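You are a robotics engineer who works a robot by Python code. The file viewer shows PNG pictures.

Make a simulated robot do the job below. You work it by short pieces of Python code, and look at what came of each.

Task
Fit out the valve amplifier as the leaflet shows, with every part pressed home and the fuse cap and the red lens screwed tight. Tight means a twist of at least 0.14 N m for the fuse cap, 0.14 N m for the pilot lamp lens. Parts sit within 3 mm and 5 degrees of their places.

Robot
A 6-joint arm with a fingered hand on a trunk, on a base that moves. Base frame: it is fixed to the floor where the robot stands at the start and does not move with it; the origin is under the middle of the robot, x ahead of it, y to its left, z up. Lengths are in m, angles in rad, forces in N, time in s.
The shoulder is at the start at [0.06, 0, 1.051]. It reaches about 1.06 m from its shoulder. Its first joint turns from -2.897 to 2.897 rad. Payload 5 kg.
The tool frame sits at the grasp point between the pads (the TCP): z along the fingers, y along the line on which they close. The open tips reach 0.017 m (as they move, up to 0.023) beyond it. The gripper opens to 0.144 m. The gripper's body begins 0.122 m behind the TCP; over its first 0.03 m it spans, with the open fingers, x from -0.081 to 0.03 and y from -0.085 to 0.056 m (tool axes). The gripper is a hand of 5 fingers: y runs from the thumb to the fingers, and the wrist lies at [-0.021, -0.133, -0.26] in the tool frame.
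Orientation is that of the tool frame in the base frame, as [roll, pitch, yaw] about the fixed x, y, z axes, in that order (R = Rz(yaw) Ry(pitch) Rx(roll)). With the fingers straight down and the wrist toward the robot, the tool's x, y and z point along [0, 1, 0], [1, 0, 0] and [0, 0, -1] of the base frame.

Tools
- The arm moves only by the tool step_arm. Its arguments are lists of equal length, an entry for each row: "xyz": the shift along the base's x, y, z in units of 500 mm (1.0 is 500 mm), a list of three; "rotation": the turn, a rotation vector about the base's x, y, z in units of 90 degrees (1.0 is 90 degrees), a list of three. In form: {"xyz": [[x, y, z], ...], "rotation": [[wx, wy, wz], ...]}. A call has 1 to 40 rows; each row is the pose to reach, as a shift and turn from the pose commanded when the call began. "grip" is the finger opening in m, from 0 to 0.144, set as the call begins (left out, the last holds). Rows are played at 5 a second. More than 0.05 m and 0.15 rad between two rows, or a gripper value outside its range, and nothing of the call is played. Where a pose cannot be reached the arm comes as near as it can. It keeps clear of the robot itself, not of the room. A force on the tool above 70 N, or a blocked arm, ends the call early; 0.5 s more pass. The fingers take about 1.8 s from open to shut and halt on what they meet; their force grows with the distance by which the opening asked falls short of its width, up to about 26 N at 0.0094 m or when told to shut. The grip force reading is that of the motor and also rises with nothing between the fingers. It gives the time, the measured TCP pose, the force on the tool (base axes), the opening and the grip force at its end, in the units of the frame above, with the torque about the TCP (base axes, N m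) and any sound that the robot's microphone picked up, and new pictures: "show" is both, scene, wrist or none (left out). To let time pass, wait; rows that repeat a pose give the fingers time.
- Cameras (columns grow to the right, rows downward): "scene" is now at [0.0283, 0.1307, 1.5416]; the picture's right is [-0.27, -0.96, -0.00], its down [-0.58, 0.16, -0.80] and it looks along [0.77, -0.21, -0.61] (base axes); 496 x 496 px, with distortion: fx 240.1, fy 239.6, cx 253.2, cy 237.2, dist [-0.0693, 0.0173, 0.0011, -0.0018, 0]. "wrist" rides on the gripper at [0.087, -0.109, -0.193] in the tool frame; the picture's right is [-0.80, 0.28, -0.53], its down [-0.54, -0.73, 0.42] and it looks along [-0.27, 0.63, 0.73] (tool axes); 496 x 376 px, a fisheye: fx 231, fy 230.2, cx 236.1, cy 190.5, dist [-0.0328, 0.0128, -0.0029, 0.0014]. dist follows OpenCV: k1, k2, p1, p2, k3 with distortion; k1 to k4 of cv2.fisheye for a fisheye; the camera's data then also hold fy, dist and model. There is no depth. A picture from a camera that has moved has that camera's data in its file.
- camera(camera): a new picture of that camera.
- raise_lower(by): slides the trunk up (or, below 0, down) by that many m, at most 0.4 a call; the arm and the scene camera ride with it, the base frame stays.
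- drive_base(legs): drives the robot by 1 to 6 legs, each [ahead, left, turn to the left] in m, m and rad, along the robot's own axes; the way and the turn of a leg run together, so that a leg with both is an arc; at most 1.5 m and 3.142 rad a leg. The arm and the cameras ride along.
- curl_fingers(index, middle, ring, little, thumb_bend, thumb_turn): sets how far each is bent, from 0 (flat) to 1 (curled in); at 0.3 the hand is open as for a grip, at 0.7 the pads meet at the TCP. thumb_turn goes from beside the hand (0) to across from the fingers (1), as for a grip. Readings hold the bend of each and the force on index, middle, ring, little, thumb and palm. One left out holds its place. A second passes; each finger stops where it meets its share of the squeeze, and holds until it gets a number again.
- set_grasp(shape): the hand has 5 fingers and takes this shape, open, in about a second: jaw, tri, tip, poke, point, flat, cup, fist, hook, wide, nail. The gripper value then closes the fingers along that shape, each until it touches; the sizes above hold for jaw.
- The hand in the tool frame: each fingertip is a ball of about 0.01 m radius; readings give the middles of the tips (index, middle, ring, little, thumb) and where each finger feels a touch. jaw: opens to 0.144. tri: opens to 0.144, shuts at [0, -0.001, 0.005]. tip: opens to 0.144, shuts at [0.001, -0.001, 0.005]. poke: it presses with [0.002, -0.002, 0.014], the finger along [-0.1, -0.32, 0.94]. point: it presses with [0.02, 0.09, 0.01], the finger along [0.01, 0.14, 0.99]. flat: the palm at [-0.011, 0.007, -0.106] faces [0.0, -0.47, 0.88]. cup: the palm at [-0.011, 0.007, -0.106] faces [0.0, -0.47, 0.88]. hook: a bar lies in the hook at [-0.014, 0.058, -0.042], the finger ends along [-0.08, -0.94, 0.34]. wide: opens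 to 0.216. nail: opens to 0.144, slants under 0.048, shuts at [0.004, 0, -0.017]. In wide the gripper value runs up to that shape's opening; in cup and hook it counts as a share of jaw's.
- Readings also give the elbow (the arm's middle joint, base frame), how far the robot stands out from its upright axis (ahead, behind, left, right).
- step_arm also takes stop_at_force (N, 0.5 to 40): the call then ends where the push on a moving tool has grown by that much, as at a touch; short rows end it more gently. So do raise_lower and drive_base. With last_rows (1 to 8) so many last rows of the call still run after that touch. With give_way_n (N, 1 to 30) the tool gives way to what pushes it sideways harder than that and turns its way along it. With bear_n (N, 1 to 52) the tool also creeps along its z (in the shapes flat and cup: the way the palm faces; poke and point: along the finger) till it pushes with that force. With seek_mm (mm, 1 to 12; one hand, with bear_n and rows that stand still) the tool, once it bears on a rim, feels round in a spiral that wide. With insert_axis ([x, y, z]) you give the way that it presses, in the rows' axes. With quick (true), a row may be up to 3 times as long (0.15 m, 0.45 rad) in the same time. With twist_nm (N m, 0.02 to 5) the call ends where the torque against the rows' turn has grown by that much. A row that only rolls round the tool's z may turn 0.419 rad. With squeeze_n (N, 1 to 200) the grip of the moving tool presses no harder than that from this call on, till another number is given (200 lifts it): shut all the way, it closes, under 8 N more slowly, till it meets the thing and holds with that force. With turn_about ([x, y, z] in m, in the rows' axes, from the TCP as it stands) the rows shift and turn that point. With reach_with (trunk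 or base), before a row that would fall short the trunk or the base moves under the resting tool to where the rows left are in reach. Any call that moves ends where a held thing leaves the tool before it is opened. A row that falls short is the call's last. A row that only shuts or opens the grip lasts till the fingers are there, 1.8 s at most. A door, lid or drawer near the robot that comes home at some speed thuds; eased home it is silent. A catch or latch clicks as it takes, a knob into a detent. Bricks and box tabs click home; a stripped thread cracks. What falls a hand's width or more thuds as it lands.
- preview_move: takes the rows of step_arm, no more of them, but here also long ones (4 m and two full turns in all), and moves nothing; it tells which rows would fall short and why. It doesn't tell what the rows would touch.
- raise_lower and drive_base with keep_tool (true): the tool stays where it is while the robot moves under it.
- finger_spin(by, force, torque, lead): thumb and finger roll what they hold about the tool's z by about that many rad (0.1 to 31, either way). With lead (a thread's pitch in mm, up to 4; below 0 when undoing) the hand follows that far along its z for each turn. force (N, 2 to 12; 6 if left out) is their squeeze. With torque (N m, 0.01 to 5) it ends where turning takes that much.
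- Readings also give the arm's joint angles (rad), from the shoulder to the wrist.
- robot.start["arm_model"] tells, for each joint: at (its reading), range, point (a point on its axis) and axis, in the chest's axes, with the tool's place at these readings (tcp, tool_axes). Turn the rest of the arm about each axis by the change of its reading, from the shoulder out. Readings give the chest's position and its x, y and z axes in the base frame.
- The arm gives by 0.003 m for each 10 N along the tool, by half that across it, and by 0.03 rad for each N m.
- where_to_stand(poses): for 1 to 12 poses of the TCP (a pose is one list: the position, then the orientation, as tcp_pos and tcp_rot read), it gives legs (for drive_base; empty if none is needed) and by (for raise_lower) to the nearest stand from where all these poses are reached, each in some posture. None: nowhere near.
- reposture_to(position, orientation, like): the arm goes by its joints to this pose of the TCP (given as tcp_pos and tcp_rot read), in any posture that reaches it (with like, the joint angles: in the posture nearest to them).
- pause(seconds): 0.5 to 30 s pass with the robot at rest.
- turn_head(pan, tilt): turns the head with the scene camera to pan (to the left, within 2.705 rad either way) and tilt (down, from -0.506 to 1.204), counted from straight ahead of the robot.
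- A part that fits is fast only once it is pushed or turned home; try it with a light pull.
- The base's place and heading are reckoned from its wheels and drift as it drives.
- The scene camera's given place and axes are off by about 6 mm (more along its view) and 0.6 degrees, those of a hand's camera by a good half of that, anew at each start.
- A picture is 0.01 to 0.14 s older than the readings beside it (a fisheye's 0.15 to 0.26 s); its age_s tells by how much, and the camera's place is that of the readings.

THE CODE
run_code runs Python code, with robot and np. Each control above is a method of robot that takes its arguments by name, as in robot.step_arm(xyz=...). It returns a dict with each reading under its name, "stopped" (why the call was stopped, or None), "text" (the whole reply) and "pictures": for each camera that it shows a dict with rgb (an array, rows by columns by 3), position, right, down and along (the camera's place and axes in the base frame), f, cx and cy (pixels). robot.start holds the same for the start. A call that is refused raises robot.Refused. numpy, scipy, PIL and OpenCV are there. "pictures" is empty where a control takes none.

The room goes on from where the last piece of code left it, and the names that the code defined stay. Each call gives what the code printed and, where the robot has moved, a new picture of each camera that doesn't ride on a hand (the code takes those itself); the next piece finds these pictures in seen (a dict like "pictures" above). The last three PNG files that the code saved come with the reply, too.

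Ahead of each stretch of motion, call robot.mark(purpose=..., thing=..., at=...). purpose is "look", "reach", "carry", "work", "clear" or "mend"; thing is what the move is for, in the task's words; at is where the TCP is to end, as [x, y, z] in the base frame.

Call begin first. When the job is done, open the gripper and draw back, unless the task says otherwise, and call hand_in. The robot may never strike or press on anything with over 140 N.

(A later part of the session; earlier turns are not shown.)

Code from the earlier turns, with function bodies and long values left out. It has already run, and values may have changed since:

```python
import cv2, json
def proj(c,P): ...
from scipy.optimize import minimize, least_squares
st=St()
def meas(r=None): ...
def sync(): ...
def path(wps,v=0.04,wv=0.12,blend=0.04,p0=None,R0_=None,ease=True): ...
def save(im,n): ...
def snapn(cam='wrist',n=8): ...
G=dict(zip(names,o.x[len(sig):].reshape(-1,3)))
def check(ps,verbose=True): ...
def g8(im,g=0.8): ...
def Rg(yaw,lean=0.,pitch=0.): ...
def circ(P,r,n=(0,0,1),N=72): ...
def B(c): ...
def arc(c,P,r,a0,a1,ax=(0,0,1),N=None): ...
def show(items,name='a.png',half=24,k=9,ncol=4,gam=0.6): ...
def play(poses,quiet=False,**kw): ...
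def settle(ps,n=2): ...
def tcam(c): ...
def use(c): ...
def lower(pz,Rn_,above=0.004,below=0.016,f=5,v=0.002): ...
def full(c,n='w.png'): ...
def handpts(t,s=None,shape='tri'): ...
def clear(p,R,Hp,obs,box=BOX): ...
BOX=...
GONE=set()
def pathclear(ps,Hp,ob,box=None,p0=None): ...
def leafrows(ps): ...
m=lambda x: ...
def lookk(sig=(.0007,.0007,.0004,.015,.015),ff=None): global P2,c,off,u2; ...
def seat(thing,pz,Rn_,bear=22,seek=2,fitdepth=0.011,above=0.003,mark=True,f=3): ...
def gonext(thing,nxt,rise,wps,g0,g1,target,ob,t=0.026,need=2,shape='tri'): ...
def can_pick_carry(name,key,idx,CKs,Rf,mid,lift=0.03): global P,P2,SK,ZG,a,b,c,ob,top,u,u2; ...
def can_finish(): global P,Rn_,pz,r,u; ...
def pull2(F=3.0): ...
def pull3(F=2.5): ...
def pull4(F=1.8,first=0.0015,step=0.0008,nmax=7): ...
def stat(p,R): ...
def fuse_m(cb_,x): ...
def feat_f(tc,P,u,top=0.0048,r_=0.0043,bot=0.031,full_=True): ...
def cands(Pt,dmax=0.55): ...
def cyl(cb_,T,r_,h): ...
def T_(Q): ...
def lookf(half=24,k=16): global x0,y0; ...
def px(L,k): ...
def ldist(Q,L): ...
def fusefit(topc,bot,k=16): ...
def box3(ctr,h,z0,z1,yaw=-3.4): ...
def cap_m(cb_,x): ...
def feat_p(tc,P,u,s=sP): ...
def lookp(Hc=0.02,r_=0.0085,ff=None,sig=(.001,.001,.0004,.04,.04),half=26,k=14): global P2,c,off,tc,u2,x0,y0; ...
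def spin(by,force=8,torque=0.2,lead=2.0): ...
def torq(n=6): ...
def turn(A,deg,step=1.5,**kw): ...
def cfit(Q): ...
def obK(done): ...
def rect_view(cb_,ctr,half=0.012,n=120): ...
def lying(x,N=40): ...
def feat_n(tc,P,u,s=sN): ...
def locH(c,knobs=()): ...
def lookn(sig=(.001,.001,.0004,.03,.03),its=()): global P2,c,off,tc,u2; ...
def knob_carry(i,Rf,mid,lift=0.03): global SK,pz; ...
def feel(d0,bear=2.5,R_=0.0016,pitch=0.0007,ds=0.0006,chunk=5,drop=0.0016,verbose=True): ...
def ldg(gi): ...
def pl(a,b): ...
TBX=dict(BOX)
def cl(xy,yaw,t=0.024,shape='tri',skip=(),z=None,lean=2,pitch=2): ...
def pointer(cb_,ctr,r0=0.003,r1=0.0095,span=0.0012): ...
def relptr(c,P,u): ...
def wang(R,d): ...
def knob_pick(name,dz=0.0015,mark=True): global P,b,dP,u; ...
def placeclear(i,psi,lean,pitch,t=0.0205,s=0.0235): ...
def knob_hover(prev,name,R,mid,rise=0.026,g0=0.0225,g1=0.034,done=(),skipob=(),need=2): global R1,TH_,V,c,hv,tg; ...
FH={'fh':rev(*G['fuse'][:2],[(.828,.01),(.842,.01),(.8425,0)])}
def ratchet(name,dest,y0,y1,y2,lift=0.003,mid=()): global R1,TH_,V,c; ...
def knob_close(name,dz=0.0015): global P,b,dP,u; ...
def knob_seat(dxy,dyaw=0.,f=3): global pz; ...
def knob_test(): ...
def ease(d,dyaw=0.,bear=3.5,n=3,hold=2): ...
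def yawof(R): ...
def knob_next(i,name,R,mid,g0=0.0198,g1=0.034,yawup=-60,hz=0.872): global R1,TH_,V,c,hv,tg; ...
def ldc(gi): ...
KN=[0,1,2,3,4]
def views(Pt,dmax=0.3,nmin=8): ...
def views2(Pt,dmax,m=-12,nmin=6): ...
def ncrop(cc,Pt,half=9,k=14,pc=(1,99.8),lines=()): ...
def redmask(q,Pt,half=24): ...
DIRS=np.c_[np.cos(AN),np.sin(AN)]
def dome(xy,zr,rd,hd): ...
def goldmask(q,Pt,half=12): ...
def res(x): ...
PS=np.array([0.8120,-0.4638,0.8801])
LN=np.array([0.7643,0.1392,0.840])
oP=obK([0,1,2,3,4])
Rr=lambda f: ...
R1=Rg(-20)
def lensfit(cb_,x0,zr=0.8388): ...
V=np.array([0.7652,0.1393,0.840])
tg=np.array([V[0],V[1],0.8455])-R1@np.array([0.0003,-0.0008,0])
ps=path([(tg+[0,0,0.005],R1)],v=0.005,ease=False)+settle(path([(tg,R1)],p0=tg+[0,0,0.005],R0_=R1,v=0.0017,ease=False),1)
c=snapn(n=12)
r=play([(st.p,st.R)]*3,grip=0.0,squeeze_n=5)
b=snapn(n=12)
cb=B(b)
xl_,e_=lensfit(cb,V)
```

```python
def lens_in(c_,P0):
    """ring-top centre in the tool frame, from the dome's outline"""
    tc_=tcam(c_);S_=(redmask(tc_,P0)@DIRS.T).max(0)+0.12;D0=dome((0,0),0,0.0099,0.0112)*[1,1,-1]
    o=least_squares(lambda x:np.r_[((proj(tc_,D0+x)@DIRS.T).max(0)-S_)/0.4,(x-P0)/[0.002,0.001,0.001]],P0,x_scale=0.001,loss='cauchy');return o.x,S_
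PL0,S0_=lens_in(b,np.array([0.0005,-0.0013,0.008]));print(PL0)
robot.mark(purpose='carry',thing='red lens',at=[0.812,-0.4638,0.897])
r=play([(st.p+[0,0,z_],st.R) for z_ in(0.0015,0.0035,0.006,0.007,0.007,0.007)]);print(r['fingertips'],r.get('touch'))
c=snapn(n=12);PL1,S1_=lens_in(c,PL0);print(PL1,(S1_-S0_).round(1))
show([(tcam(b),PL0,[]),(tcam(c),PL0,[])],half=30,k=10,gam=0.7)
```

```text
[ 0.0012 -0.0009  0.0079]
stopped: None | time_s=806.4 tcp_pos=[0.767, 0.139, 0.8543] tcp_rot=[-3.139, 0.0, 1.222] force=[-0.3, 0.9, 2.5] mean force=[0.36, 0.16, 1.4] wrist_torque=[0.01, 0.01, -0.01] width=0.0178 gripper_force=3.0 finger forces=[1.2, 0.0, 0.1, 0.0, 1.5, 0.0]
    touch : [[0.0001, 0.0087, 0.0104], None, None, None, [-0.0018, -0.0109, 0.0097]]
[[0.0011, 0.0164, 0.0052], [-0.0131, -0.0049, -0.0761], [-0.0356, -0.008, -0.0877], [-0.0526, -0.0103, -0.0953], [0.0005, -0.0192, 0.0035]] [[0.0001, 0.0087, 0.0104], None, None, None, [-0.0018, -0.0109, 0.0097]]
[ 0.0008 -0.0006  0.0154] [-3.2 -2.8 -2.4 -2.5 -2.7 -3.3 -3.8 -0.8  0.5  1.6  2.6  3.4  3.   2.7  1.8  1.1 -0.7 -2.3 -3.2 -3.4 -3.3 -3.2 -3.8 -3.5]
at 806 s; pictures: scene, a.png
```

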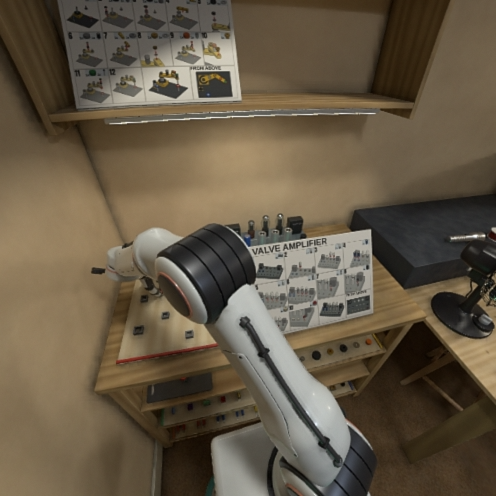

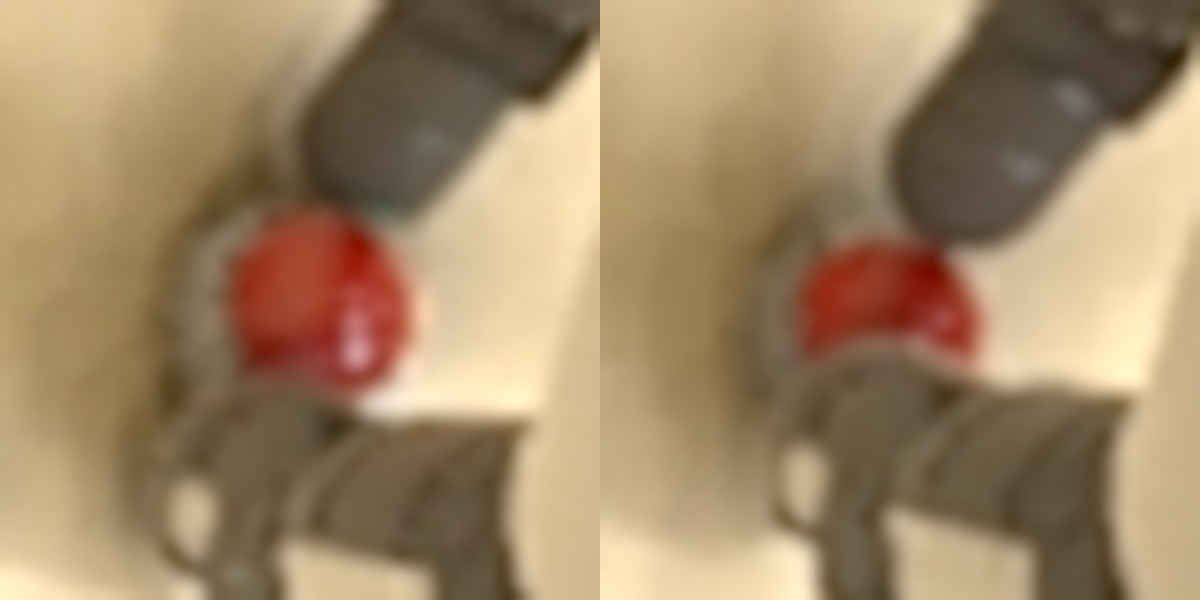

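```python
robot.mark(purpose='mend',thing='red lens',at=[0.766,0.139,0.872])
r=play(path([(st.p+[0,0,0.019],st.R)],v=0.02),grip=0.03,quiet=True)
r=robot.set_grasp(shape='nail');st.r=r;st.log.append({k:v for k,v in r.items() if k!='pictures'});print(r['fingertips'],r['width'])
robot.mark(purpose='reach',thing='red lens',at=[0.766,0.139,0.835])
r=play(settle(path([(st.p-[0,0,0.008],st.R)],v=0.002),2),grip=0.037);print(r['fingertips'])
c=snapn(n=12);use(c);cb=B(c);cb['f32']=c['f32'];xl_,e_=lensfit(cb,V);print(xl_,e_,st.p,'in tool',T_(np.r_[xl_,0.84]))
full(c)
```

```text
[[-0.0002, 0.0817, 0.0038], [-0.0116, -0.0056, -0.0663], [-0.0358, -0.0097, -0.0785], [-0.052, -0.0113, -0.0885], [-0.0001, -0.0815, 0.0031]] 0.1386
stopped: None | time_s=811.4 tcp_pos=[0.7669, 0.1384, 0.8651] tcp_rot=[-3.139, 0.002, 1.222] force=[-0.5, 0.5, -0.9] mean force=[-0.16, -0.04, -0.22] wrist_torque=[0.02, -0.04, 0.0] width=0.038 gripper_force=0.0 finger forces=[0.0, 0.0, 0.0, 0.0, 0.0, 0.1]
[[0.0029, 0.0288, -0.0163], [-0.0116, -0.0056, -0.0663], [-0.0358, -0.0097, -0.0785], [-0.052, -0.0113, -0.0885], [0.0029, -0.0299, -0.0182]]
[0.765  0.1388] [0.3 0.4 0.9 1.9 3.  1.8 1.  0.3 0.1 0.4 0.5 0.4 0.5 0.1 0.1 0.2 0.  0.1 0.3 0.2 0.3 0.4 0.3 0.2] [0.7667 0.1384 0.8647] in tool [[-0.0001 -0.0017  0.0247]]
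at 811 s; pictures: scene, w.png
```

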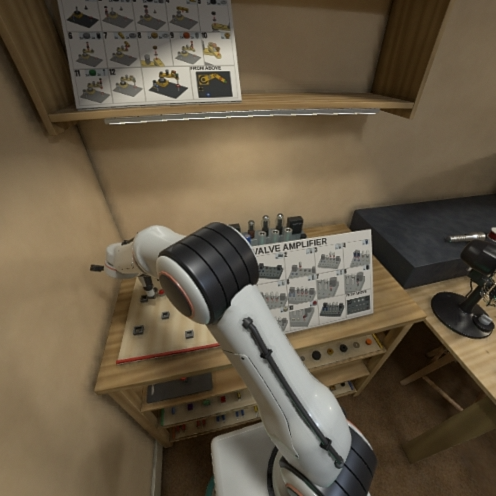

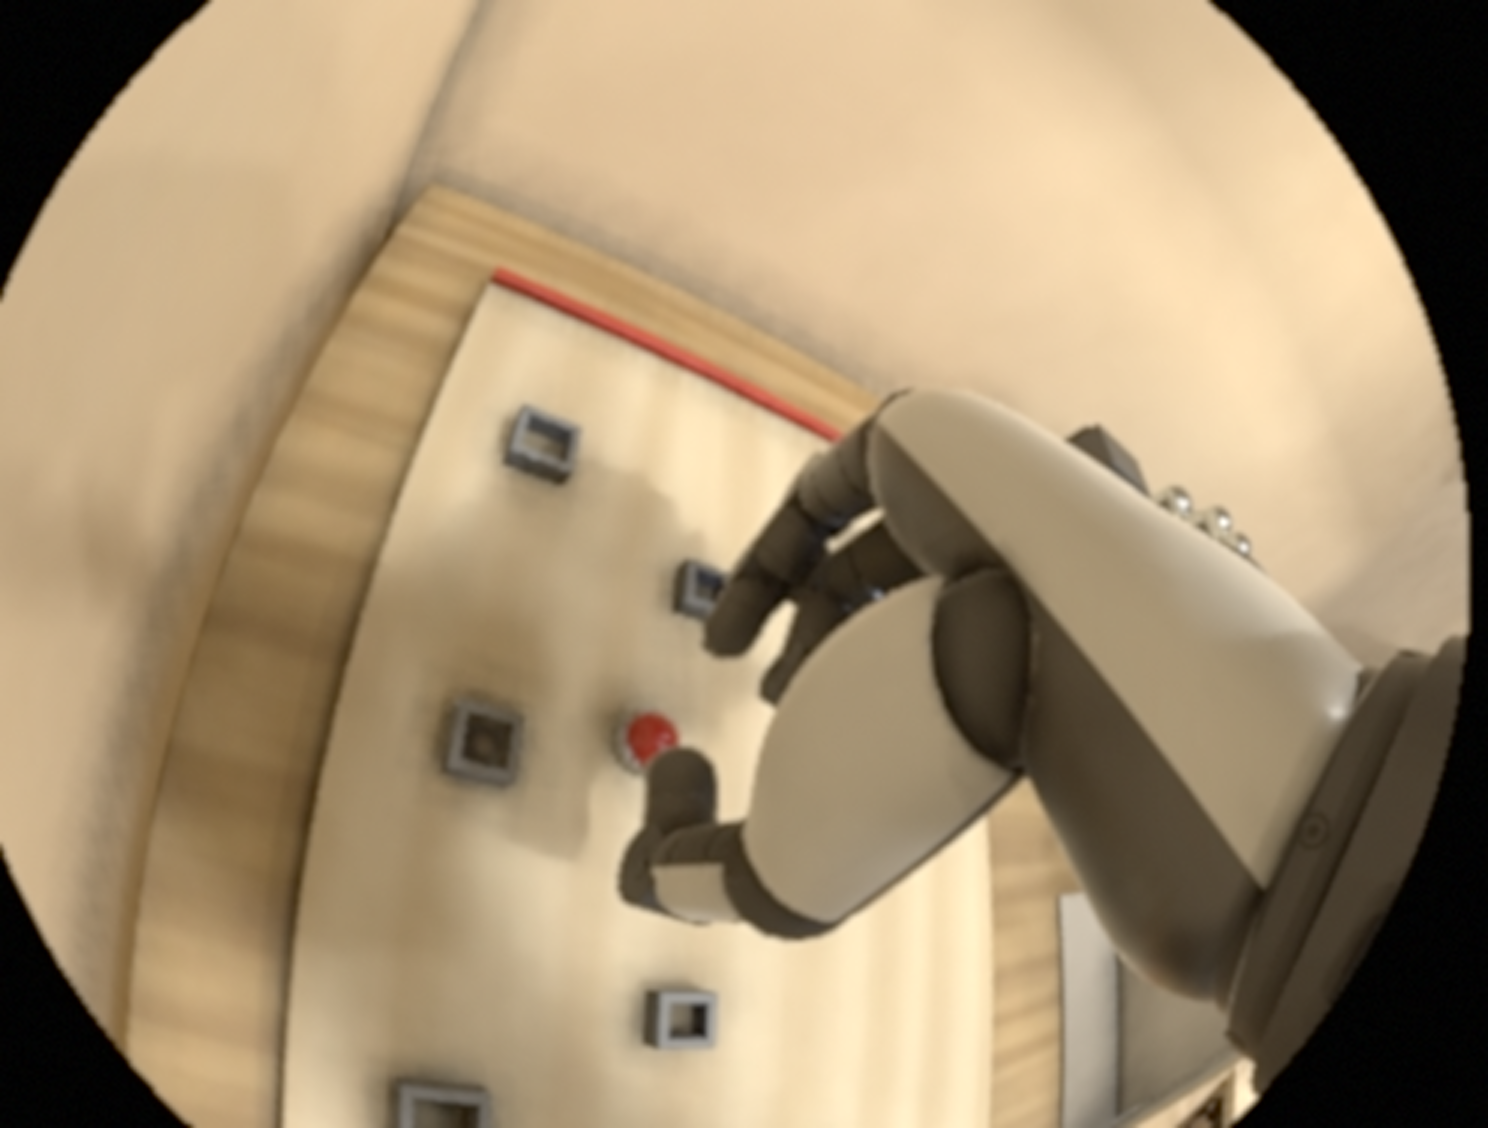

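```python
tc=tcam(c)
def onplane(uv,x):
    o=least_squares(lambda y:proj(tc,[x,y[0],y[1]])[0]-(np.array(uv)+0.5)/3+0.5,[0,-0.02]);return np.r_[x,o.x]
print(proj(tc,[[0.0029,0.0288,-0.0163],[0.0029,-0.0299,-0.0182]])*3+1)
for nm,uv,xs in[('thumb IP',(662,868),(0.0,0.003,0.006)),('index DIP',(778,552),(0.003,0.006,0.009)),('index PIP',(838,482),(0.006,0.01,0.014))]:
    print(nm,[onplane(uv,x).round(4) for x in xs])
def nailpts(t,s):
    H=handpts(t,s,'tip')[36+18:];H=np.r_[H,handpts(t,s,'tip')[18:36]]
    ch=[[(0.003,t,-0.0163,.0095),(0.005,t+.022,-0.024,.0115),(0.010,t+.040,-.048,.0135),(.018,.031,-.112,.017)],
        [(0.003,-s,-.018,.0105),(0.003,-s-.028,-.026,.014),(0,-.052-.4*(s-.02),-.068,.017),(0,-.026,-.125,.028)]]
    return np.r_[H,np.concatenate([np.linspace(c_[i],c_[i+1],6) for c_ in map(np.array,ch) for i in range(3)])]
Hn=nailpts(0.0288,0.0299);im=cv2.resize(g8(c['f32'],0.6),None,fx=3,fy=3,interpolation=cv2.INTER_CUBIC).copy()
for q in Hn[-36:]:
    uv=proj(tc,q[:3])[0]*3+1;rr=q[3]/np.linalg.norm(q[:3]-tc['position'])*231*3;cv2.circle(im,(int(uv[0]),int(uv[1])),int(rr),(0,255,0),1)
save(cv2.resize(im[380:1000,520:1100],None,fx=1.8,fy=1.8),'a.png')
for y_ in(-20,):
    print('pick',clear(np.r_[LN[:2],0.8225],Rg(y_),Hn,dict(FH),TBX),stat(np.r_[LN[:2],0.8225],Rg(y_)))
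for y_ in(-44,-50,-56,-62,-68,-74,-80):
    R_=Rg(y_);p_=np.r_[PS[:2],0.867]-R_@[0.003,0,0];d,k=clear(p_,R_,nailpts(0.026,0.027),oP,BOX);print('place',y_,stat(p_,R_),round(d*1e3,1),k)
```

```text
[[730.0745 631.3709]
 [680.2108 782.243 ]]
thumb IP [array([ 0.    , -0.0571, -0.0197]), array([ 0.003 , -0.0588, -0.0259]), array([ 0.006 , -0.0605, -0.0321])]
index DIP [array([ 0.003 ,  0.0566, -0.033 ]), array([ 0.006 ,  0.0506, -0.039 ]), array([ 0.009 ,  0.0447, -0.0449])]
index PIP [array([ 0.006 ,  0.0666, -0.0657]), array([ 0.01  ,  0.0578, -0.0723]), array([ 0.014 ,  0.049 , -0.0788])]
pick (np.float64(-0.00038655268584551414), 'cB') (236, 29, np.float64(0.0), array([-1.1 ,  0.79,  1.41]))
place -44 (7, 163, np.float64(0.0), array([-0.7 ,  0.49,  0.71])) 7.7 fcap
place -50 (12, 166, np.float64(0.0), array([-0.81,  0.57,  0.88])) 12.9 fcap
place -56 (16, 169, np.float64(0.0), array([-0.9 ,  0.66,  1.01])) 14.3 s4
place -62 (22, 173, np.float64(0.0), array([-0.95,  0.75,  1.1 ])) 8.6 s4
place -68 (28, 161, np.float64(0.0), array([-0.99,  0.85,  1.18])) 2.9 s4
place -74 (32, 146, np.float64(0.0), array([-1.02,  0.95,  1.24])) -2.9 s4
place -80 (37, 132, np.float64(0.0), array([-1.05,  1.05,  1.28])) -8.5 s4
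at 811 s; pictures: a.png
```

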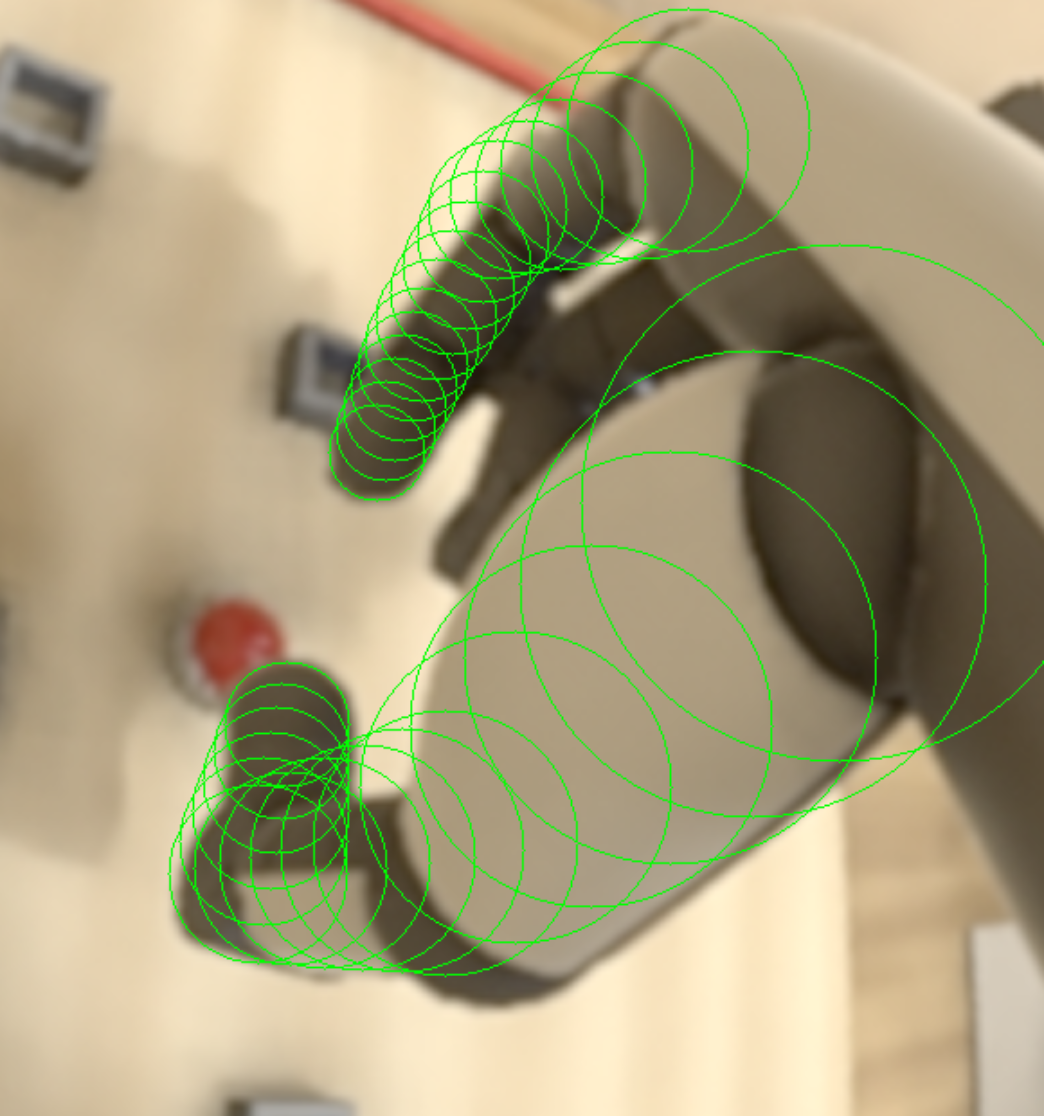

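```python
R1=Rg(-23);V[:2]=[0.7654,0.1393]
tg=np.array([V[0],V[1],0.8195])-R1@np.array([0.003,-0.0005,0])
ps=path([(tg+[0,0,0.022],R1),(tg+[0,0,0.011],R1)],v=0.012,ease=False,blend=0.004);assert check(ps+[(tg,R1)])
ps+=settle(path([(tg,R1)],p0=tg+[0,0,0.011],R0_=R1,v=0.0022,ease=False),1)
r=play(ps,stop_at_force=2.5);print(tg,r['fingertips'],r.get('touch'))
c=snapn(n=12);use(c);cb=B(c);cb['f32']=c['f32'];xl_,e_=lensfit(cb,V);print(xl_,e_,st.p,'in tool',T_(np.r_[xl_,0.839]))
save(ncrop(cb,LN,half=40,k=10,lines=cyl(cb,np.r_[xl_,0.839],0.0128,0.01)),'a.png')
```

```text
n=4 leaf 0.237 wall 0.027 shelf 0.258 ikerr 0.0000 dqmax 0.05 qend [-0.61  0.64  0.    1.61 -1.11  0.83  1.44] ['every row is in reach']
stopped: stopped in row 9: the force on the tool changed by as much as was asked; the commanded pose now lies on the row's line, as far along as the tool got | time_s=814.4 tcp_pos=[0.7655, 0.1364, 0.8226] tcp_rot=[3.137, 0.0, 1.171] force=[0.3, -0.9, 2.0] wrist_torque=[0.01, -0.01, -0.03] width=0.038 gripper_force=0.0 finger forces=[1.7, 0.0, 0.0, 0.0, 0.0, 0.0]
    touch : [[0.0075, 0.0229, -0.0048], None, None, None, None]
[0.7647 0.1363 0.8195] [[0.0029, 0.0288, -0.0163], [-0.0116, -0.0056, -0.0663], [-0.0358, -0.0097, -0.0785], [-0.052, -0.0113, -0.0885], [0.0029, -0.0299, -0.0182]] [[0.0075, 0.0229, -0.0048], None, None, None, None]
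[0.7645 0.1394] [-0.5 -0.3 -0.6 -0.8 -0.7 -0.2  0.3 -0.1 -0.3 -0.  -0.1 -0.4 -0.1 -0.1 -0.3 -0.2 -0.  -0.4 -1.3 -1.9 -1.6 -0.7  0.2 -0.4] [0.7652 0.1366 0.823 ] in tool [[ 0.0023 -0.0016 -0.016 ]]
at 814 s; pictures: scene, a.png
```

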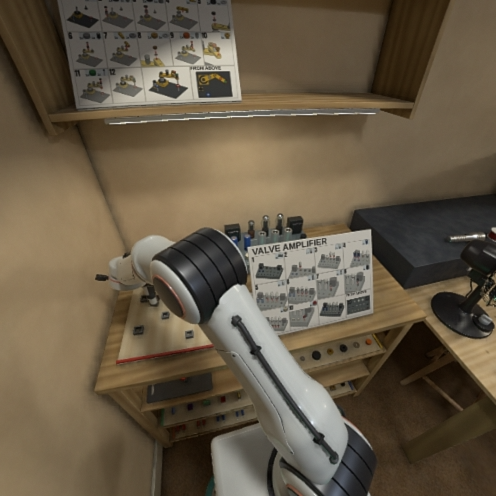

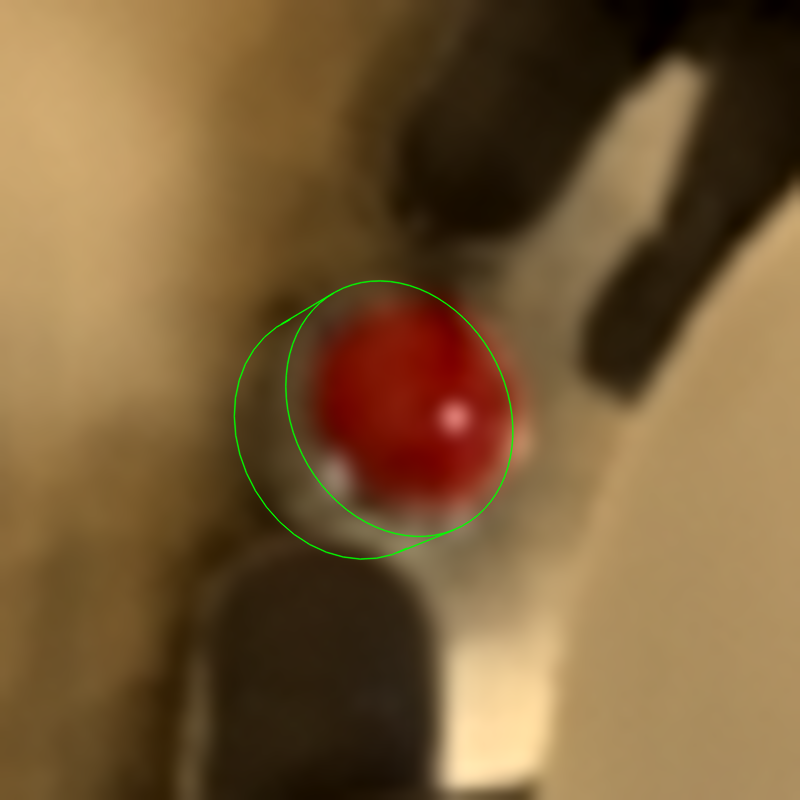

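```python
r=play([(st.p,st.R)]*3,grip=0.0,squeeze_n=6,bear_n=3);print(r['fingertips'],r.get('touch'))
b=snapn(n=12);use(b);PL0,S0_=lens_in(b,np.array([0.0025,-0.001,-0.0158]));print(PL0)
robot.mark(purpose='carry',thing='red lens',at=[0.809,-0.4655,0.8735])
r=play([(st.p+[0,0,z_],st.R) for z_ in(0.002,0.005,0.008,0.008,0.008,0.008)]);print(r['fingertips'],r.get('touch'))
c=snapn(n=12);PL1,S1_=lens_in(c,PL0);print(PL1,(S1_-S0_).round(1))
show([(tcam(b),PL0,[]),(tcam(c),PL0,[])],half=30,k=10,gam=0.7)
```

```text
stopped: None | time_s=816.6 tcp_pos=[0.7659, 0.1367, 0.823] tcp_rot=[3.137, 0.0, 1.173] force=[-0.1, -0.2, 3.4] mean force=[0.1, -0.36, 3.21] wrist_torque=[0.02, 0.0, 0.03] width=0.0209 gripper_force=6.5 finger forces=[6.8, 0.1, 0.0, 0.1, 5.1, 0.0]
    touch : [[0.0053, 0.0125, -0.0128], None, None, None, [0.0017, -0.0142, -0.0157]]
[[0.0045, 0.0184, -0.0158], [-0.0124, -0.0035, -0.082], [-0.0353, -0.0086, -0.0915], [-0.052, -0.008, -0.1004], [0.0029, -0.0228, -0.0183]] [[0.0053, 0.0125, -0.0128], None, None, None, [0.0017, -0.0142, -0.0157]]
[ 0.0023 -0.0005 -0.0167]
stopped: None | time_s=817.9 tcp_pos=[0.7659, 0.1373, 0.8291] tcp_rot=[3.138, 0.002, 1.171] force=[-0.5, 0.2, -0.9] mean force=[-0.3, -0.33, -0.31] wrist_torque=[0.02, 0.01, 0.01] width=0.0202 gripper_force=5.9 finger forces=[4.7, 0.0, 0.0, 0.0, 4.3, 0.0]
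    touch : [[0.0029, 0.0114, -0.0164], None, None, None, [0.0024, -0.0141, -0.0147]]
[[0.0045, 0.0184, -0.0158], [-0.0126, -0.0034, -0.0833], [-0.0363, -0.0074, -0.0917], [-0.052, -0.008, -0.1004], [0.0029, -0.0228, -0.0183]] [[0.0029, 0.0114, -0.0164], None, None, None, [0.0024, -0.0141, -0.0147]]
[ 0.0026 -0.0008 -0.0166] [-0.2 -0.4 -0.4 -0.2 -0.   0.   0.2  0.4  0.2  0.2  0.1  0.6  0.5  0.6  0.3  0.4  0.   0.   0.  -0.2 -0.6 -0.9 -1.  -0.4]
at 818 s; pictures: scene, a.png
```

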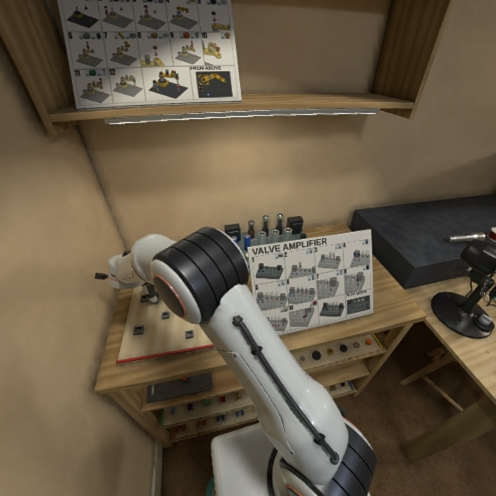

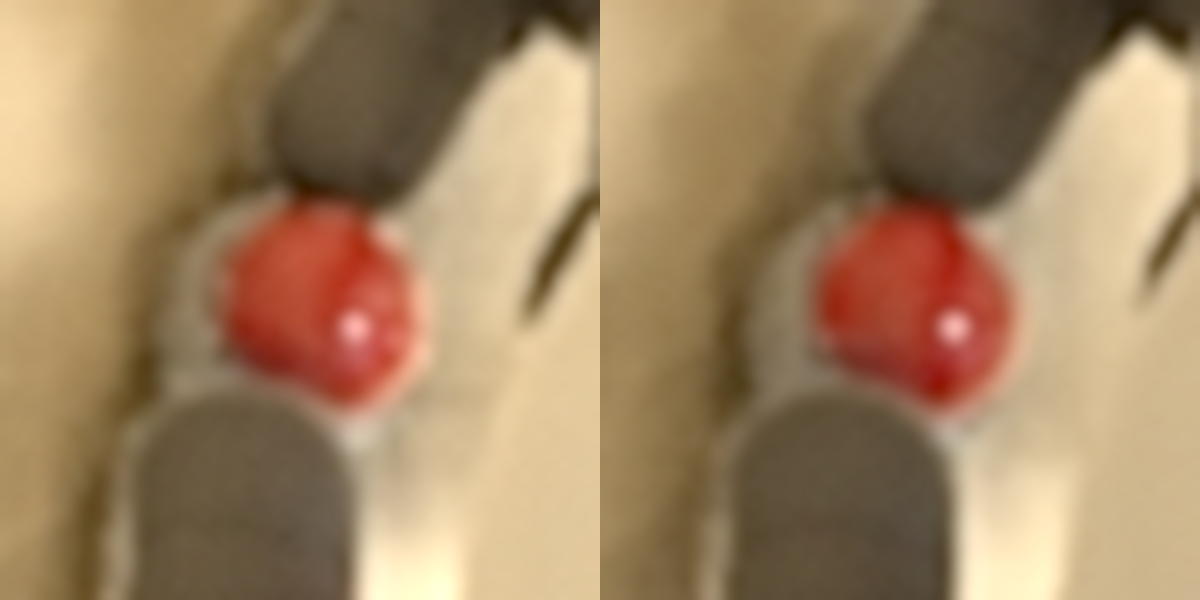

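```python
GONE.add('lens');PLn=np.array([0.0028,-0.0012,-0.016]);HL=0.0105
Rf=Rg(-59);pz=PS-Rf@(PLn+[0,0,HL])
Hp=np.r_[nailpts(0.0195,0.023),[[*PLn+[0,0,0.0],0.0128]]];o=obK([0,1,2,3,4]);o.pop('pilot');o.update(FH)
use(c)
wps=[(st.p+[0,-0.004,0.03],st.R),(np.array([0.785,0.0,0.905]),Rg(-42)),(np.array([0.805,-0.15,0.925]),Rg(-60)),(np.array([0.806,-0.40,0.925]),Rg(-60)),(pz+[0,0.006,0.035],Rf),(pz+[0,0,0.015],Rf),(pz+[0,0,0.004],Rf)]
ps=settle(path(wps,v=0.035,blend=0.018),2);print(pathclear(ps,Hp,o,TBX));assert check(ps)
r=play(ps);print(r['fingertips'],r.get('touch'))
c=snapn(n=14);locH(c,KN);use(c);tc=tcam(c);PL2,S2_=lens_in(c,PL0);print(PL2,(S2_-S1_).round(1))
off=PS-(st.p+st.R@(PL2+[0,0,0.011]));print('off',(off*1e3).round(1),st.p,meas()[0],st.R[:,2])
show([(tc,PL0,[T_(q) for q in cyl(B(c),PS,0.0071,0.0065)]+cyl(tc,PL2,0.0128,-0.0105)[:1]+[T_(G[k]) for k in c['feat']]),(tc,PL0,[])],half=34,k=10,gam=0.8)
```

```text
(np.float64(12.6), 'cB', 0)
n=24 leaf 0.028 wall 0.028 shelf 0.161 ikerr 0.0000 dqmax 0.06 qend [ 0.33  0.6   0.    1.52 -0.91  0.73  1.02] ['every row is in reach']
stopped: None | time_s=823.7 tcp_pos=[0.8111, -0.4672, 0.8792] tcp_rot=[3.138, -0.002, 0.546] force=[0.2, -0.7, -0.6] mean force=[0.14, -0.17, -0.14] wrist_torque=[0.0, -0.02, 0.02] width=0.0202 gripper_force=5.8 finger forces=[4.4, 0.0, 0.0, 0.0, 4.3, 0.0]
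    touch : [[0.0032, 0.0113, -0.0161], None, None, None, [0.0023, -0.0141, -0.015]]
[[0.0045, 0.0184, -0.0158], [-0.0126, -0.0034, -0.0833], [-0.0363, -0.0074, -0.0917], [-0.052, -0.008, -0.1004], [0.0029, -0.0228, -0.0183]] [[0.0032, 0.0113, -0.0161], None, None, None, [0.0023, -0.0141, -0.015]]
locH 22 res 0.24 0.85 [ 0.0004 -0.0006  0.0001 -0.0006 -0.0003  0.0003]
[ 0.0025 -0.0018 -0.0169] [ 0.5  0.5 -0.1  0.2  0.7  1.3  1.5  1.2  0.9  0.9  0.8 -0.  -0.2 -0.   0.3  0.2 -1.1 -0.8 -0.2 -0.5 -0.2  0.   0.9  0.6]
off [-0.2  0.8 -5.1] [ 0.811  -0.4675  0.8793] [ 0.8111 -0.4672  0.8792] [ 0.0033 -0.0023 -1.    ]
at 824 s; pictures: scene, a.png
```

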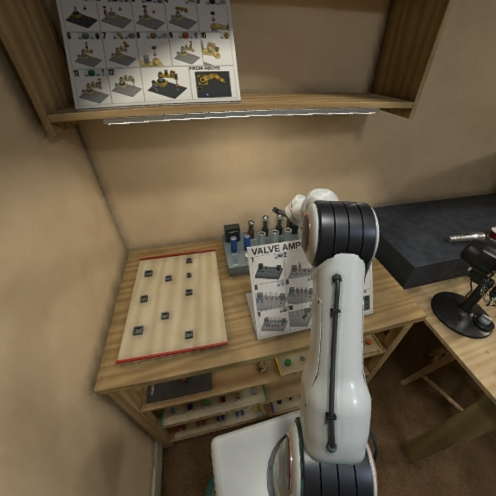

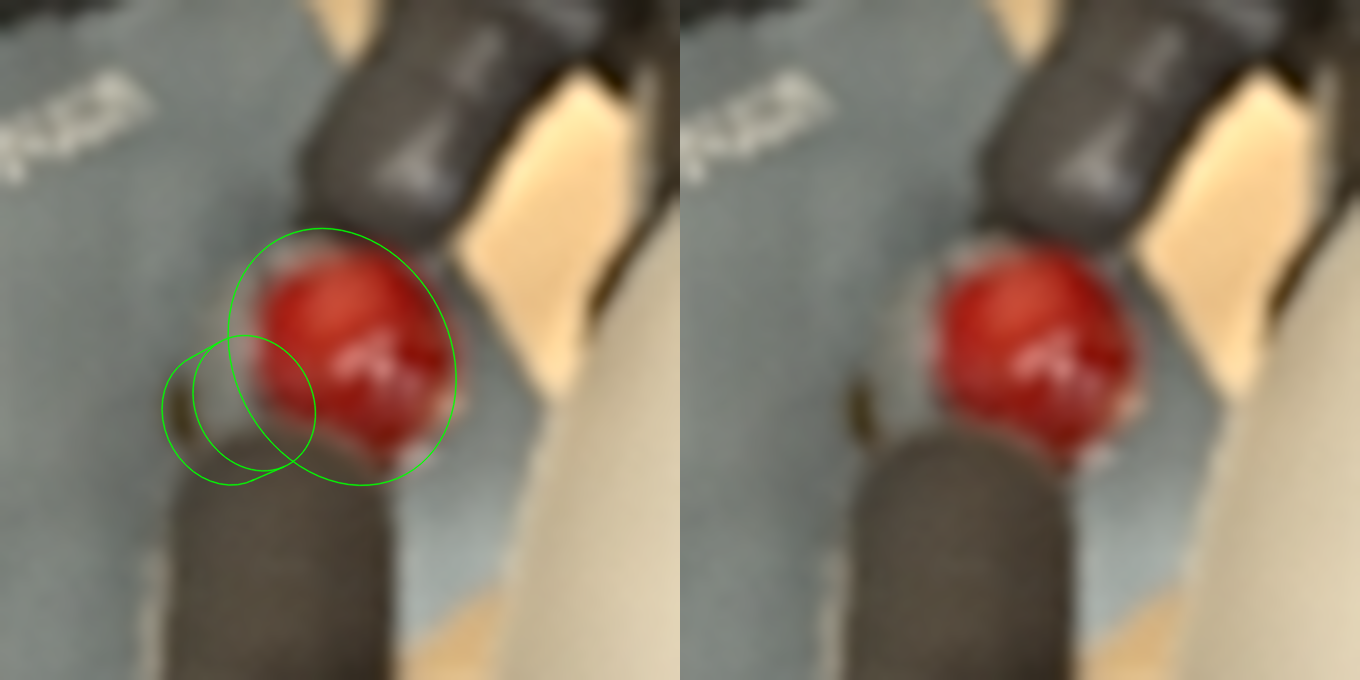

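```python
robot.mark(purpose='work',thing='red lens',at=[0.8107,-0.4663,0.8725])
d=np.array([-0.0004,0.0009,-0.0048]);pz=st.p+d;tgm=meas()[0]+d
r=lower(pz,st.R,above=0.002,below=0.005,f=2,v=0.0012);print('meas-target',((meas()[0]-tgm)*1e3).round(1))
def looklens(P0=None,half=34):
    global c,tc,PL2,off
    c=snapn(n=14);locH(c,KN);use(c);tc=tcam(c);PL2,S2_=lens_in(c,PL0 if P0 is None else P0);W_=st.p+st.R@PL2
    off=PS-W_;print('ring top in tool',PL2,'world',W_,'off',(off*1e3).round(1),st.p,meas()[0])
    show([(tc,PL0,[T_(q) for q in cyl(B(c),PS,0.0071,0.0065)]+[T_(circ(W_,0.0128))]),(tc,PL0,[])],half=half,k=10,gam=0.8)
looklens()
```

```text
stopped: stopped in row 6: the force on the tool changed by as much as was asked; the commanded pose now lies on the row's line, as far along as the tool got | time_s=825.4 tcp_pos=[0.8109, -0.466, 0.8732] tcp_rot=[3.14, -0.002, 0.546] force=[-0.4, 0.0, 0.8] wrist_torque=[0.03, -0.01, 0.03] width=0.0195 gripper_force=6.6 finger forces=[5.2, 0.1, 0.0, 0.0, 5.2, 0.0]
    touch : [[0.0022, 0.0102, -0.0109], None, None, None, [0.0023, -0.0154, -0.0103]]
depth mm 1.3 side [0.3 0.6]
meas-target [ 0.2  0.3 -1.2]
locH 22 res 0.29 0.64 [ 0.0006  0.0003 -0.0001  0.0001 -0.0004 -0.0004]
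ring top in tool [ 0.0027 -0.0017 -0.0155] world [ 0.8121 -0.4627  0.8886] off [-0.1 -1.1 -8.5] [ 0.8108 -0.4656  0.8731] [ 0.8109 -0.466   0.8732]
at 825 s; pictures: scene, a.png
```

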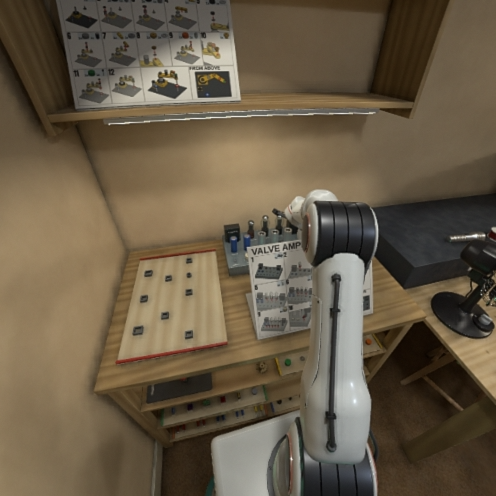

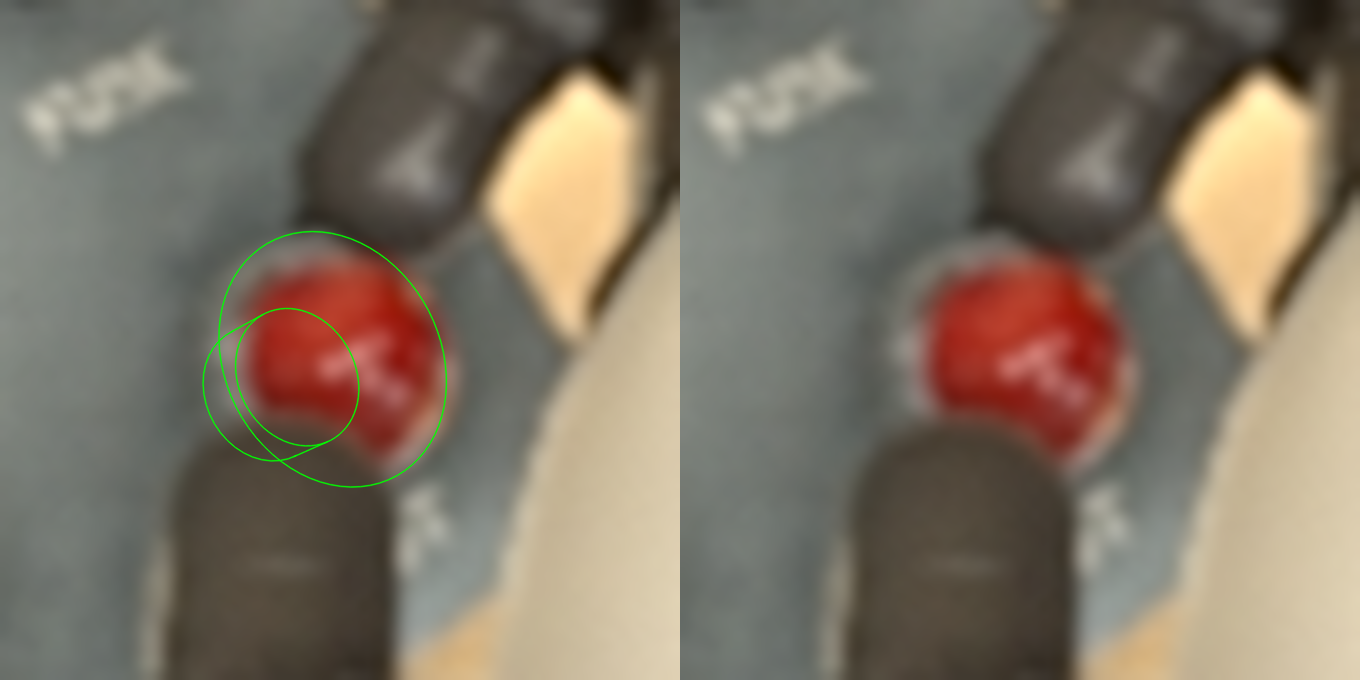

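```python
def lens_model(tc_,Pt,u_):
    u_=u_/np.linalg.norm(u_);e1=np.cross([0,1.,0],u_);e1/=np.linalg.norm(e1);e2=np.cross(u_,e1);D0=dome((0,0),0,0.0099,0.0112);return Pt+D0@np.array([e1,e2,u_])
def hull(tc_,X):
    uv=proj(tc_,X);h=cv2.convexHull(uv.astype(np.float32),returnPoints=False)[:,0];return X[np.r_[h,h[0]]]
ims=[]
cprev=ldg(0)
for cc,Pt,ux in[(b,PL0,0),(c,PL2,0),(c,np.array([0.0027,-0.0019,-0.0158]),0.2)]:
    tc_=tcam(cc);u_=np.array([ux,0,-1.]);u_/=np.linalg.norm(u_)
    L=[arc(tc_,Pt,0.0128,-180,180,u_),arc(tc_,Pt-0.0105*u_,0.0128,-80,80,u_),hull(tc_,lens_model(tc_,Pt,u_))]
    ims.append(np.vstack([ncrop(tc_,PL0,half=21,k=12,pc=(3,97),lines=L),ncrop(tc_,PL0,half=21,k=12,pc=(3,97))]))
save(np.hstack(ims),'a.png')
```

```text
at 825 s; pictures: a.png
```

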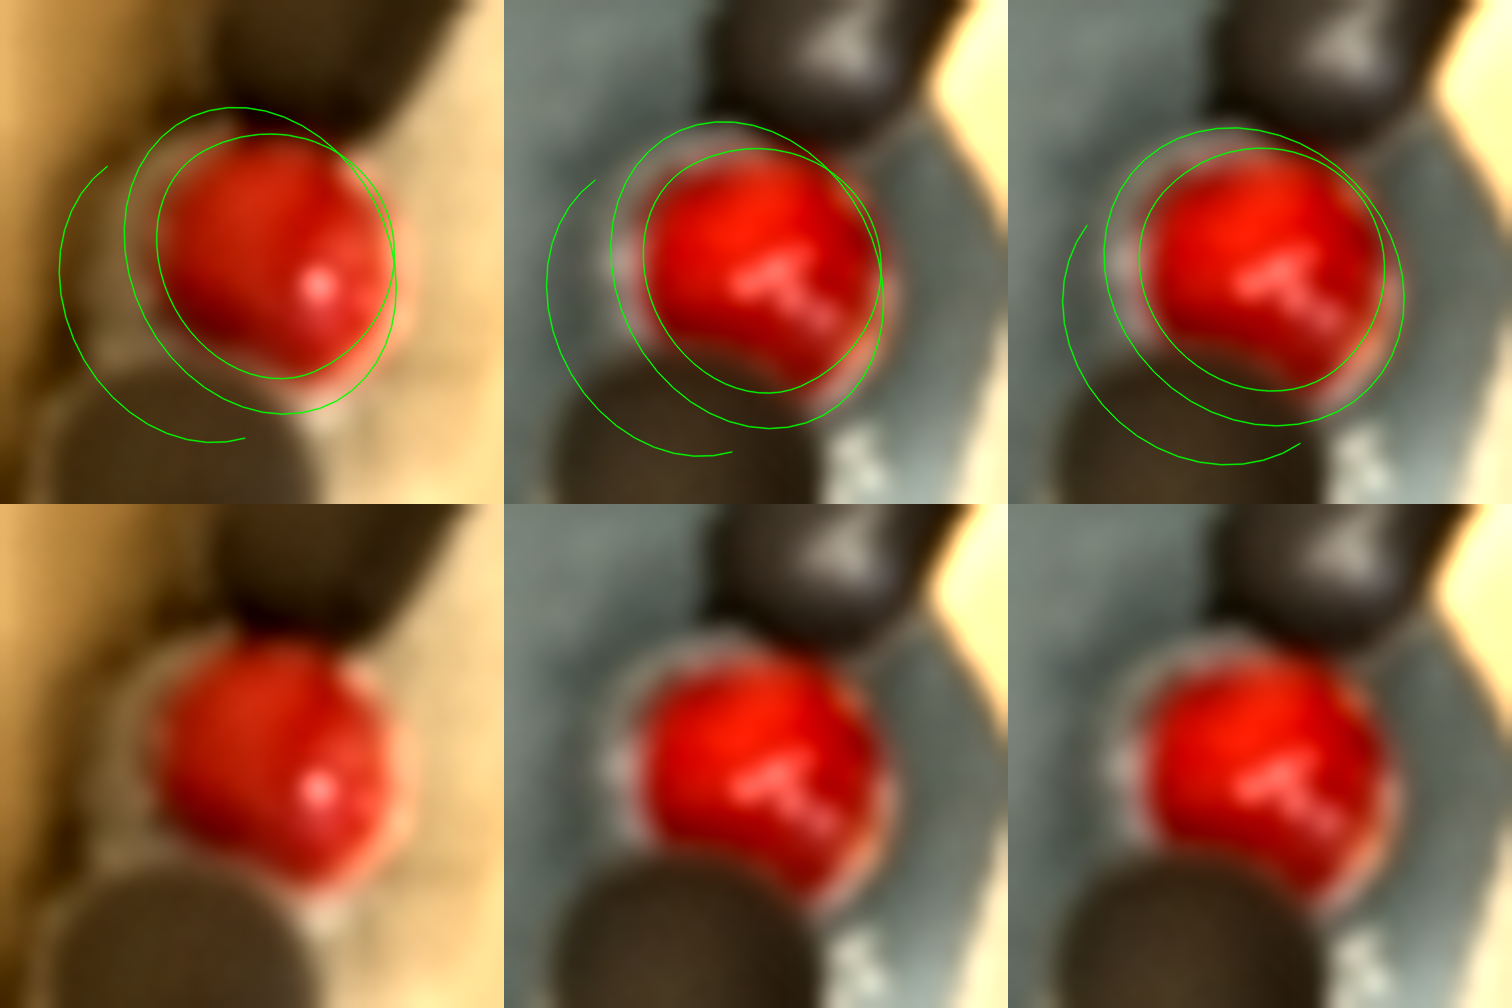

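```python
sync();r=play([(st.p,st.R)]*2,bear_n=2.5,insert_axis=[0,0,-1]);print(r['fingertips'][0],r['fingertips'][4],r.get('touch'))
r=spin(3.2,force=6,torque=0.08,lead=2.0)
looklens(np.array([0.0028,-0.0012,-0.016]))
```

```text
stopped: None | time_s=826.0 tcp_pos=[0.8106, -0.466, 0.8732] tcp_rot=[3.138, -0.002, 0.546] force=[3.0, -1.0, 1.6] mean force=[0.17, -0.28, 1.17] wrist_torque=[0.01, -0.01, 0.01] width=0.0195 gripper_force=6.0 finger forces=[6.8, 0.0, 0.0, 0.0, 4.6, 0.0]
    touch : [[0.0025, 0.0096, -0.0097], None, None, None, [0.0022, -0.0146, -0.0101]]
[0.0045, 0.0184, -0.0158] [0.0028, -0.022, -0.0193] [[0.0025, 0.0096, -0.0097], None, None, None, [0.0022, -0.0146, -0.0101]]
time_s: 842.6
tcp_pos: [0.8106, -0.4653, 0.8708]
tcp_rot: [3.139, -0.002, 0.541]
force: [-0.3, -0.9, -0.1]
wrist_torque: [0.03, 0.01, -0.03]
width: 0.0247
gripper_force: 0.1
finger forces: [0.0, 0.1, 0.0, 0.0, 0.1, 0.0]
fingertips: [[0.0118, 0.0213, -0.016], [-0.0123, -0.0049, -0.0722], [-0.0354, -0.0084, -0.084], [-0.052, -0.0097, -0.0923], [-0.0055, -0.0248, -0.0175]]
fingers rolled: 3.159
strokes: 8
took 16.600000000000023
locH 22 res 0.28 0.68 [ 0.0009  0.0003  0.0007  0.0002 -0.0006 -0.0012]
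ring top in tool [ 0.0028 -0.001  -0.0164] world [ 0.8128 -0.4624  0.8879] off [-0.8 -1.4 -7.8] [ 0.8109 -0.4647  0.8715] [ 0.8106 -0.4653  0.8708]
at 843 s; pictures: scene, a.png
```

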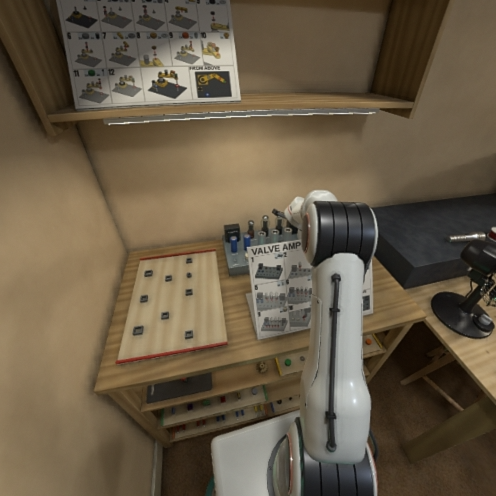

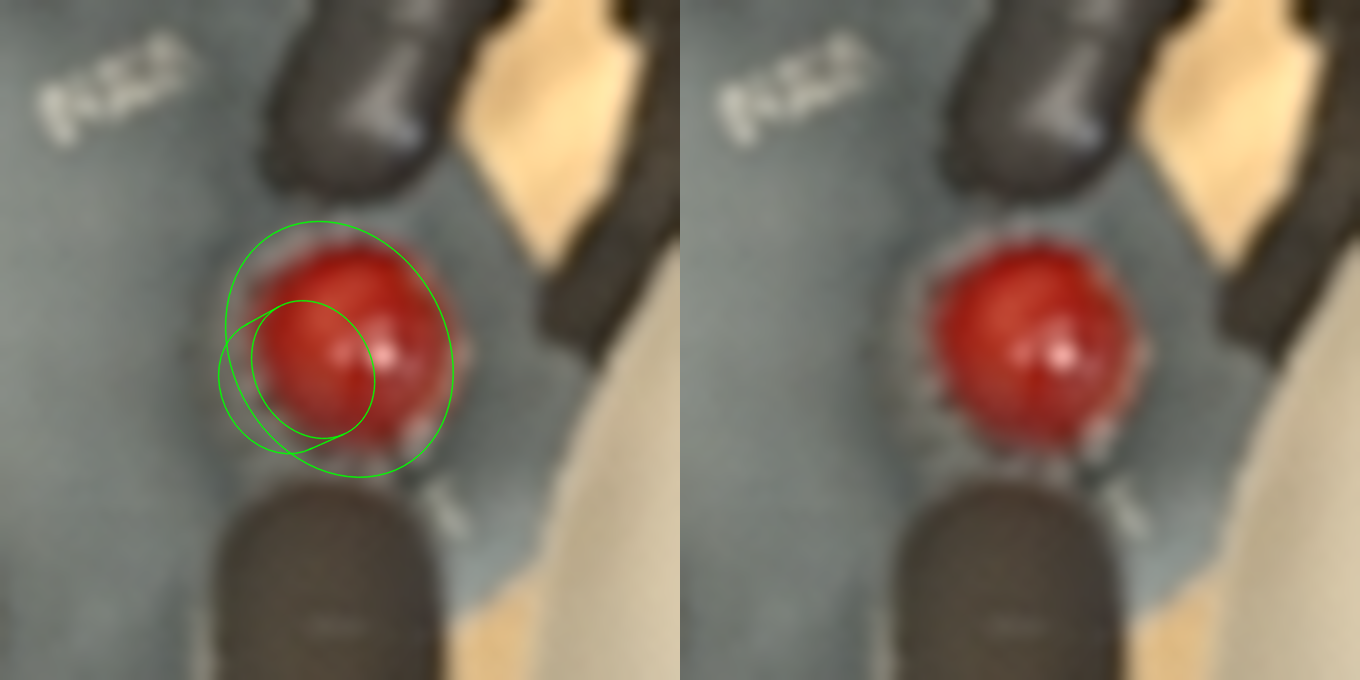

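```python
def lens_z(c_):
    cb_=dict(B(c_));cb_['f32']=c_['f32'];S_=(redmask(cb_,np.r_[PS[:2],0.89])@DIRS.T).max(0)+0.12
    o=least_squares(lambda x:np.r_[((proj(cb_,dome(PS[:2]+x[:2],x[2],0.0099,0.0112))@DIRS.T).max(0)-S_)/0.4,x[:2]/[0.0005,0.00005]],[0,0,0.886],x_scale=0.001,loss='cauchy');return o.x
print('before',lens_z(c))
r=spin(6.3,force=9,torque=0.06,lead=0.6)
looklens(np.array([0.0028,-0.0012,-0.015]));print('after',lens_z(c))
```

```text
before [0.0006 0.     0.886 ]
time_s: 847.9
tcp_pos: [0.8105, -0.4655, 0.8709]
tcp_rot: [3.139, -0.002, 0.541]
force: [-0.2, 0.9, 0.3]
mean force: [0.19, -0.63, 0.36]
wrist_torque: [-0.01, 0.0, -0.01]
width: 0.0286
gripper_force: 0.1
finger forces: [0.1, 0.0, 0.1, 0.0, 0.0, 0.0]
fingertips: [[0.0044, 0.0253, -0.0167], [-0.0121, -0.0037, -0.0729], [-0.0368, -0.0084, -0.0846], [-0.052, -0.0097, -0.0923], [0.0031, -0.0269, -0.0181]]
fingers rolled: 0.593
strokes: 1
stopped: the twist at the wrist rose to the torque asked for
took 5.2999999999999545
locH 22 res 0.28 0.66 [ 0.0006  0.0004  0.0002  0.0003 -0.0004 -0.0002]
ring top in tool [ 0.0021 -0.0002 -0.0153] world [ 0.8124 -0.4634  0.8868] off [-0.4 -0.4 -6.7] [ 0.8108 -0.4647  0.8715] [ 0.8105 -0.4655  0.8709]
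after [ 0.0004 -0.      0.8864]
at 848 s; pictures: scene, a.png
```

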